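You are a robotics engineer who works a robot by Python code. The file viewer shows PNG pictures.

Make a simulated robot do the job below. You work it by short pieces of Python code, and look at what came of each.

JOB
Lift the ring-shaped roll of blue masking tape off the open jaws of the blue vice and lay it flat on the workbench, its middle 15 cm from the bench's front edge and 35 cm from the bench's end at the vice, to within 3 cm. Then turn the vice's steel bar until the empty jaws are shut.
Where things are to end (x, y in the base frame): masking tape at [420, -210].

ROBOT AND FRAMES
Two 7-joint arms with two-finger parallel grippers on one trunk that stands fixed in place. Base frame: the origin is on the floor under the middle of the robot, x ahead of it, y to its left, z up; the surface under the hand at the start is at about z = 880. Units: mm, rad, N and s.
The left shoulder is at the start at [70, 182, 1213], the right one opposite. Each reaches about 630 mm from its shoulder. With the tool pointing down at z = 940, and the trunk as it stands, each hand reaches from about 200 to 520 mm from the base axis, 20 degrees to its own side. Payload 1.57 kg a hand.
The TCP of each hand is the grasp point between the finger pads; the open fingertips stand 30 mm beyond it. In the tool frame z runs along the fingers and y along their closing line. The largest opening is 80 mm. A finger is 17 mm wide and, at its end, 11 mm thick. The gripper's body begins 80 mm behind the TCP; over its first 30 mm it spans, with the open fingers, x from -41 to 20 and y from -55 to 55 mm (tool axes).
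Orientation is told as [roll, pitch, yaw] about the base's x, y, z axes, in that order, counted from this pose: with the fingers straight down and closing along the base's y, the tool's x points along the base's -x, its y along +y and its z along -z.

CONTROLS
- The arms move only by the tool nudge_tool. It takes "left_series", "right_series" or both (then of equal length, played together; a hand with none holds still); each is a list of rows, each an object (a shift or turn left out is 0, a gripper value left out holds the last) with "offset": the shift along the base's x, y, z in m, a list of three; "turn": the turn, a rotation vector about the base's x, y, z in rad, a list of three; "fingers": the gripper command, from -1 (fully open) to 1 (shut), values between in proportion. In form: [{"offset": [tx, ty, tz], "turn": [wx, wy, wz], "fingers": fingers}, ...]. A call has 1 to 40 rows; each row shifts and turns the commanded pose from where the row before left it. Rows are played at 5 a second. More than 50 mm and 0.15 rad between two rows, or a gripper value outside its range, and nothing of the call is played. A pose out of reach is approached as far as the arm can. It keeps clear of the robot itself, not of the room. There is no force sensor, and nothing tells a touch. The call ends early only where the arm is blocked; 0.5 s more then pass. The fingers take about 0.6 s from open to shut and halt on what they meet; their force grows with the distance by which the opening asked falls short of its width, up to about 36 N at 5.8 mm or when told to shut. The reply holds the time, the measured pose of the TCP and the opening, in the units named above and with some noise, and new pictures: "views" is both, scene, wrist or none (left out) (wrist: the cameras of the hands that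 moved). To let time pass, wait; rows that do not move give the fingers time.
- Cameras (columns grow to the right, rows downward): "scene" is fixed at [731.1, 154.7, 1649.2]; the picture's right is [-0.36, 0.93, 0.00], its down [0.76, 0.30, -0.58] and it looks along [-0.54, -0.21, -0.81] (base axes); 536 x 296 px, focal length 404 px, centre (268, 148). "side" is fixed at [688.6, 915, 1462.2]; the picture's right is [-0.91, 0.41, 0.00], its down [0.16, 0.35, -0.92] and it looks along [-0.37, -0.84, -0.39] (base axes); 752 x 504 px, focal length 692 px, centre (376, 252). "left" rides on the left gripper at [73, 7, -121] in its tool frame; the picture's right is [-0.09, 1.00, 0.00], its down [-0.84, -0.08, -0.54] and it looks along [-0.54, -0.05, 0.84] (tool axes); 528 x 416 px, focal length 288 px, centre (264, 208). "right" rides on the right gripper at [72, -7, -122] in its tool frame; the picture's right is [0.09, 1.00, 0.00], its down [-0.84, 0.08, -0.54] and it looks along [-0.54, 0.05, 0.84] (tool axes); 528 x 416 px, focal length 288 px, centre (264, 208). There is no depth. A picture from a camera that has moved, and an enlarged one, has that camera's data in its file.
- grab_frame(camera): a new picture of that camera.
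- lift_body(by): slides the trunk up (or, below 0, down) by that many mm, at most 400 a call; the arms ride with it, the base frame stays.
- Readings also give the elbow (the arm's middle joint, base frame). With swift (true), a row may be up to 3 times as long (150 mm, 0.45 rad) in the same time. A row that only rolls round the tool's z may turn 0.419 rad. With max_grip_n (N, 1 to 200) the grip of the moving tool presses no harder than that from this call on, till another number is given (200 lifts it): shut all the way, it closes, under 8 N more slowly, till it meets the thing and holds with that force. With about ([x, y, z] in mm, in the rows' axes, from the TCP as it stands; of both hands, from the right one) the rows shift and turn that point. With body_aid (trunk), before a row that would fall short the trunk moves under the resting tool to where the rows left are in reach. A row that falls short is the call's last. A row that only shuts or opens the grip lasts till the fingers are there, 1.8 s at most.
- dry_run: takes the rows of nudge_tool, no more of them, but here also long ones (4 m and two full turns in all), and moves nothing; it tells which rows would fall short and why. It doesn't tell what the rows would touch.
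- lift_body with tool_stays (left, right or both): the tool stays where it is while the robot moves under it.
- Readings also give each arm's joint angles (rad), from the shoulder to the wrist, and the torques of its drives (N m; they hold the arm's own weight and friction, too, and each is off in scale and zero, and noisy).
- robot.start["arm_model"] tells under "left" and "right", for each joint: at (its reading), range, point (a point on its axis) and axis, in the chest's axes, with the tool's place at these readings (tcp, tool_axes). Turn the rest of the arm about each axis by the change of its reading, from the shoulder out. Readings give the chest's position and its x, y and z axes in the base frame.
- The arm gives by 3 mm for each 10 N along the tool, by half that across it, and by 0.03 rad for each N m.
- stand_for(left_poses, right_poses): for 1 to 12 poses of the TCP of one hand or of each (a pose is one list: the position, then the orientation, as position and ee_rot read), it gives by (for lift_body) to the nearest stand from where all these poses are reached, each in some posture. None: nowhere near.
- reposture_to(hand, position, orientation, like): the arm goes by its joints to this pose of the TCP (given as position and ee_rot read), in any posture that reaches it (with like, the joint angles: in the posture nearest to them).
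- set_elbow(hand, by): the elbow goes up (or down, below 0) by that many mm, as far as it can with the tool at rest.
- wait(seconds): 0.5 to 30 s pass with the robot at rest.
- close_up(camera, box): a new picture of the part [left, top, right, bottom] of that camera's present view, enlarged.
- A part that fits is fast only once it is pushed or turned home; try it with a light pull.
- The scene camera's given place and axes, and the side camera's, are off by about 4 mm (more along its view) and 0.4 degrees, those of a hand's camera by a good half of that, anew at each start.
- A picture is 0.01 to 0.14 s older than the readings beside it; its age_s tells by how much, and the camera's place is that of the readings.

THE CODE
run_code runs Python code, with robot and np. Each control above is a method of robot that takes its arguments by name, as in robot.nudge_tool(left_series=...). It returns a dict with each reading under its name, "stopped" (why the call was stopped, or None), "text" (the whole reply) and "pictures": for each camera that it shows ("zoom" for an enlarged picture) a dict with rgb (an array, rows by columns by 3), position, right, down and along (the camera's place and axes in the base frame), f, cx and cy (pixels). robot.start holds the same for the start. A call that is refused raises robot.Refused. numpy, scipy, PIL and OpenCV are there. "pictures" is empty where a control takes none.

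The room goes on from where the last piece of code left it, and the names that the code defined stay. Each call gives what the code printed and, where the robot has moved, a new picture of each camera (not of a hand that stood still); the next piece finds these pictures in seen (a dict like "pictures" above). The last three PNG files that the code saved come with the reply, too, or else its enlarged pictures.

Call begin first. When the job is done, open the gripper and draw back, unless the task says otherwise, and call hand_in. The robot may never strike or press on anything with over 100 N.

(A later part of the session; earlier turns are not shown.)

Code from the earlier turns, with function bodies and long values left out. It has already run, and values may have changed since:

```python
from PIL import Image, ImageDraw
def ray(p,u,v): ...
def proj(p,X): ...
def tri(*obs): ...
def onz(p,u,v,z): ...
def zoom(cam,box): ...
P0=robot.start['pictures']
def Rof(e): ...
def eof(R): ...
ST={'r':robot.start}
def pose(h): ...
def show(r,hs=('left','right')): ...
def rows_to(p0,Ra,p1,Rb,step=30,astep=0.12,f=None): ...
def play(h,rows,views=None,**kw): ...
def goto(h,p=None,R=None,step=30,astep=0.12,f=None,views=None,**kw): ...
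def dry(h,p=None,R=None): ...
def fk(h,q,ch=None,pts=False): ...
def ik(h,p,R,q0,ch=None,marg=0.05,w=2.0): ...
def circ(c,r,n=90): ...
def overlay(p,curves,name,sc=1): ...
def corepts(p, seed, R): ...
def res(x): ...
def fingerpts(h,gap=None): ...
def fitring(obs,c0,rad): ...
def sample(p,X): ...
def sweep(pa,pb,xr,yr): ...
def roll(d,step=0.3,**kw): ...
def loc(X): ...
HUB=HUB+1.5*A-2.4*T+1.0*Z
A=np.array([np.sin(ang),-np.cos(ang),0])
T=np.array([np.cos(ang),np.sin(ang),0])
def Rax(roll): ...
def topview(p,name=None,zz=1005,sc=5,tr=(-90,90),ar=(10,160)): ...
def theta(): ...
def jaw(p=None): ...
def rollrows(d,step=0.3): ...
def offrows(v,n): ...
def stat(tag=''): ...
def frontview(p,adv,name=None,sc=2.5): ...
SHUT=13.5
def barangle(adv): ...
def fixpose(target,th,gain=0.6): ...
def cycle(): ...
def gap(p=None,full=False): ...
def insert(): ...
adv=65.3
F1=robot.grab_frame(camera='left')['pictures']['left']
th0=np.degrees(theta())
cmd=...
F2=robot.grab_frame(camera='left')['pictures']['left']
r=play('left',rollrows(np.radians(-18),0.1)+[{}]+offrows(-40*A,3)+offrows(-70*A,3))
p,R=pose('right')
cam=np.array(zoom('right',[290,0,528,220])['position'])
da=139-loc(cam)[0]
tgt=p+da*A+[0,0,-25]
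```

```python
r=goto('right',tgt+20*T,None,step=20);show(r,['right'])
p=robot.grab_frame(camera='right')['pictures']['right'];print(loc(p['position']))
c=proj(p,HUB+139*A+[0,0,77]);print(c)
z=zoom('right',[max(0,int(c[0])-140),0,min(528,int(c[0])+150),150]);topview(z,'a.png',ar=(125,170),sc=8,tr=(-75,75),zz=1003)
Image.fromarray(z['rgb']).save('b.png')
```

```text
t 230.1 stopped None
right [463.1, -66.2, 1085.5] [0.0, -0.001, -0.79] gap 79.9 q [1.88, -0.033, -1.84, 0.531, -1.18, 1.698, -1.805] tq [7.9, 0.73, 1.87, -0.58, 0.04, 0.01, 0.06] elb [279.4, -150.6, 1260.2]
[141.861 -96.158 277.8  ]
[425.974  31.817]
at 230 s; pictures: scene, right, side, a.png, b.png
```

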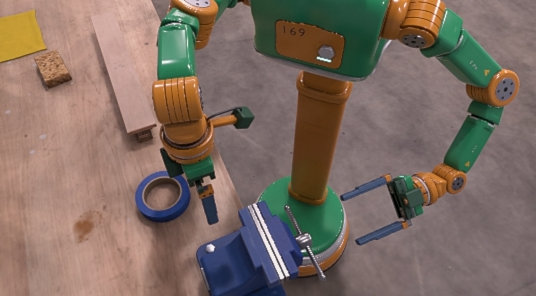

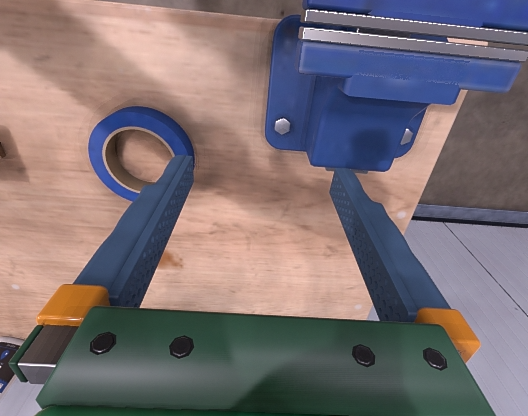

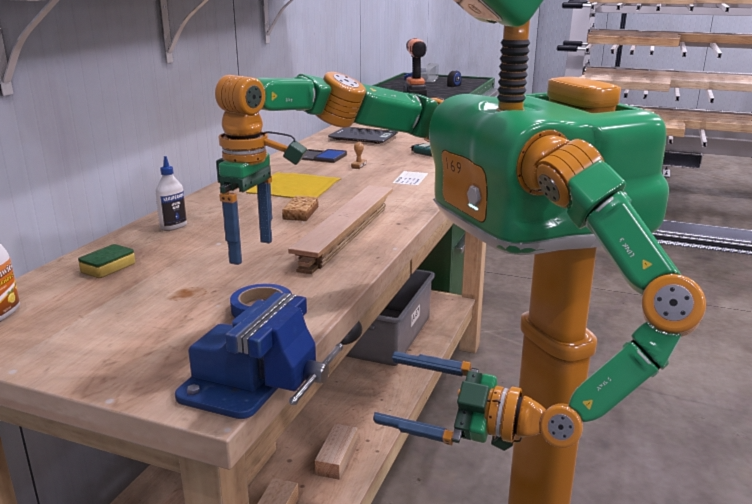

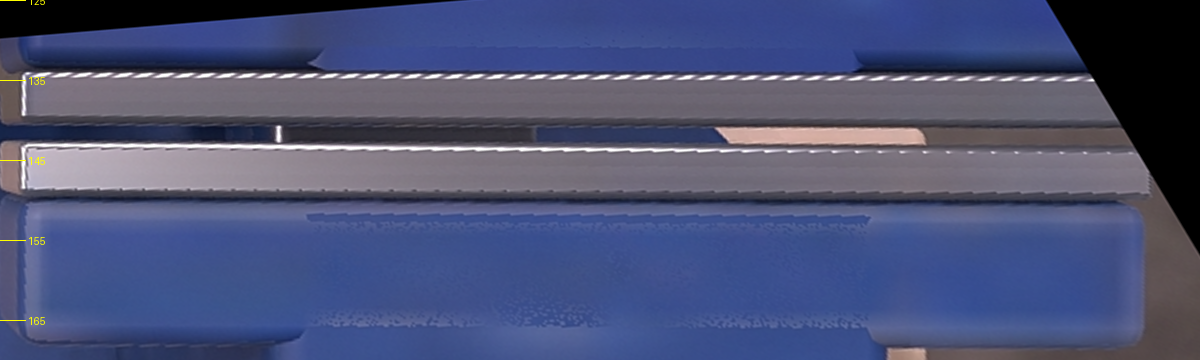

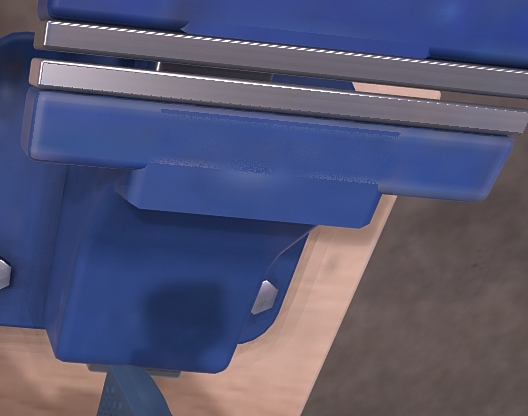

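```python
r=goto('right',[390,-190,1150],None,step=25);show(r)
r=robot.wait(seconds=2);ST['r']=r
p=robot.grab_frame(camera='right')['pictures']['right'];c=proj(p,[420,-212,904]);print(c)
zt=zoom('right',[int(c[0])-66,int(c[1])-52,int(c[0])+66,int(c[1])+52]);cc=proj(zt,[420,-212,904])
rad=np.linalg.norm(proj(zt,np.array([420,-212,904])+41*T)-cc)
pts=corepts(zt,cc,rad);print(len(pts),fitring([(zt,pts)],[420,-212,904],41.0))
s2=robot.grab_frame(camera='side')['pictures']['side']
Image.fromarray(np.vstack([P0['side']['rgb'],s2['rgb']])).save('a.png')
z=zoom('side',[170,270,390,420]);Image.fromarray(z['rgb']).save('b.png')
```

```text
t 232.1 stopped None
left [326.4, 194.1, 925.5] [-1.581, -0.977, 0.803] gap 79.9 q [-0.419, 0.955, -0.365, 1.52, 0.101, 0.897, 1.112] tq [1.44, 3.34, 2.32, 1.69, 0.39, 0.71, -0.01] elb [36.2, 358.2, 1071.3]
right [387.1, -187.1, 1146.4] [0.002, 0.001, -0.79] gap 79.9 q [2.187, 0.665, -1.829, 1.389, -1.124, 1.785, -1.642] tq [5.38, -1.33, 2.69, -1.05, 0.06, 0.1, 0.01] elb [222.9, -297.2, 1300.9]
[264.426 127.279]
60 (array([ 420.958, -211.459,  903.755,   -0.004,    0.002]), np.float64(0.029368511772690346))
at 234 s; pictures: scene, right, side, a.png, b.png
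```

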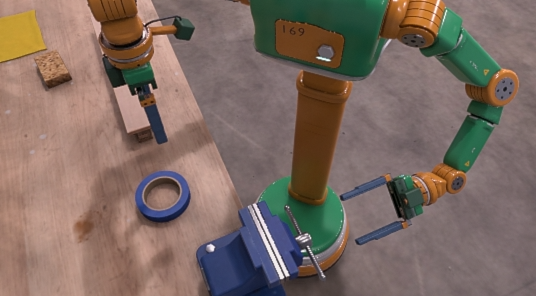

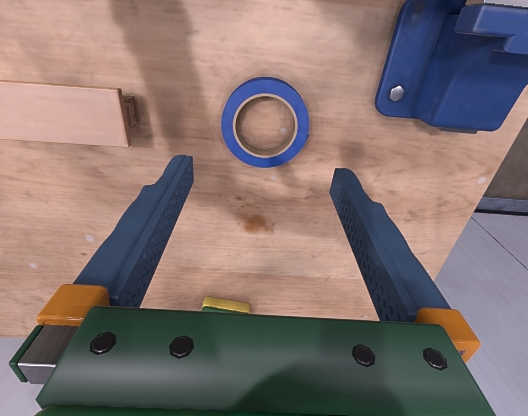

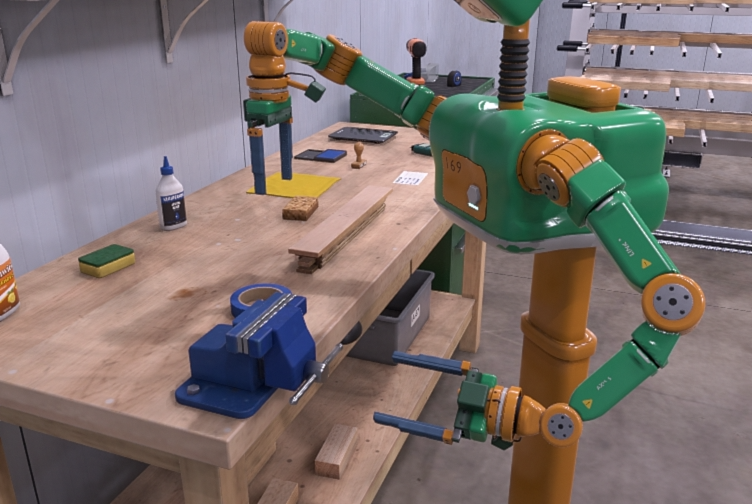

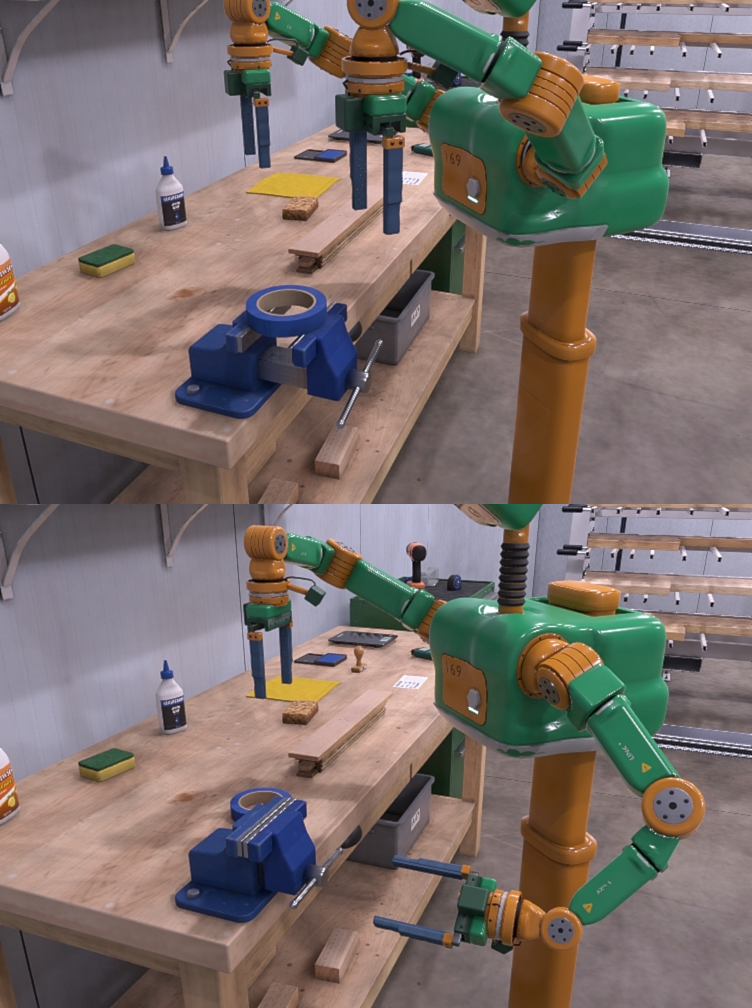

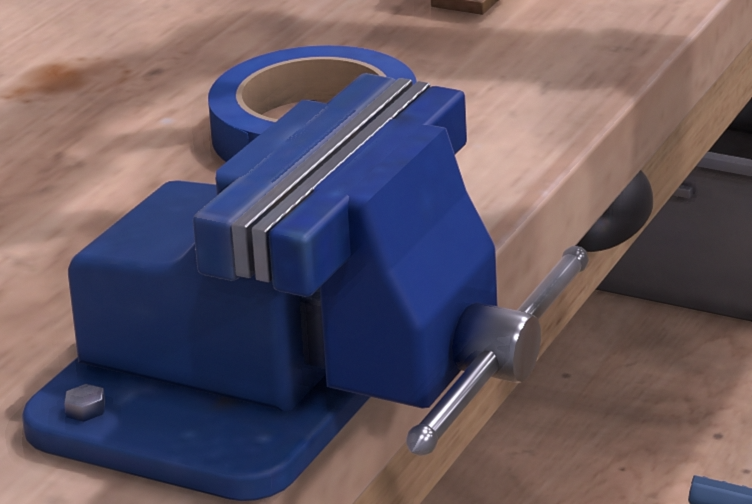

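Request:
hand_in()

```text
Handed in.
```

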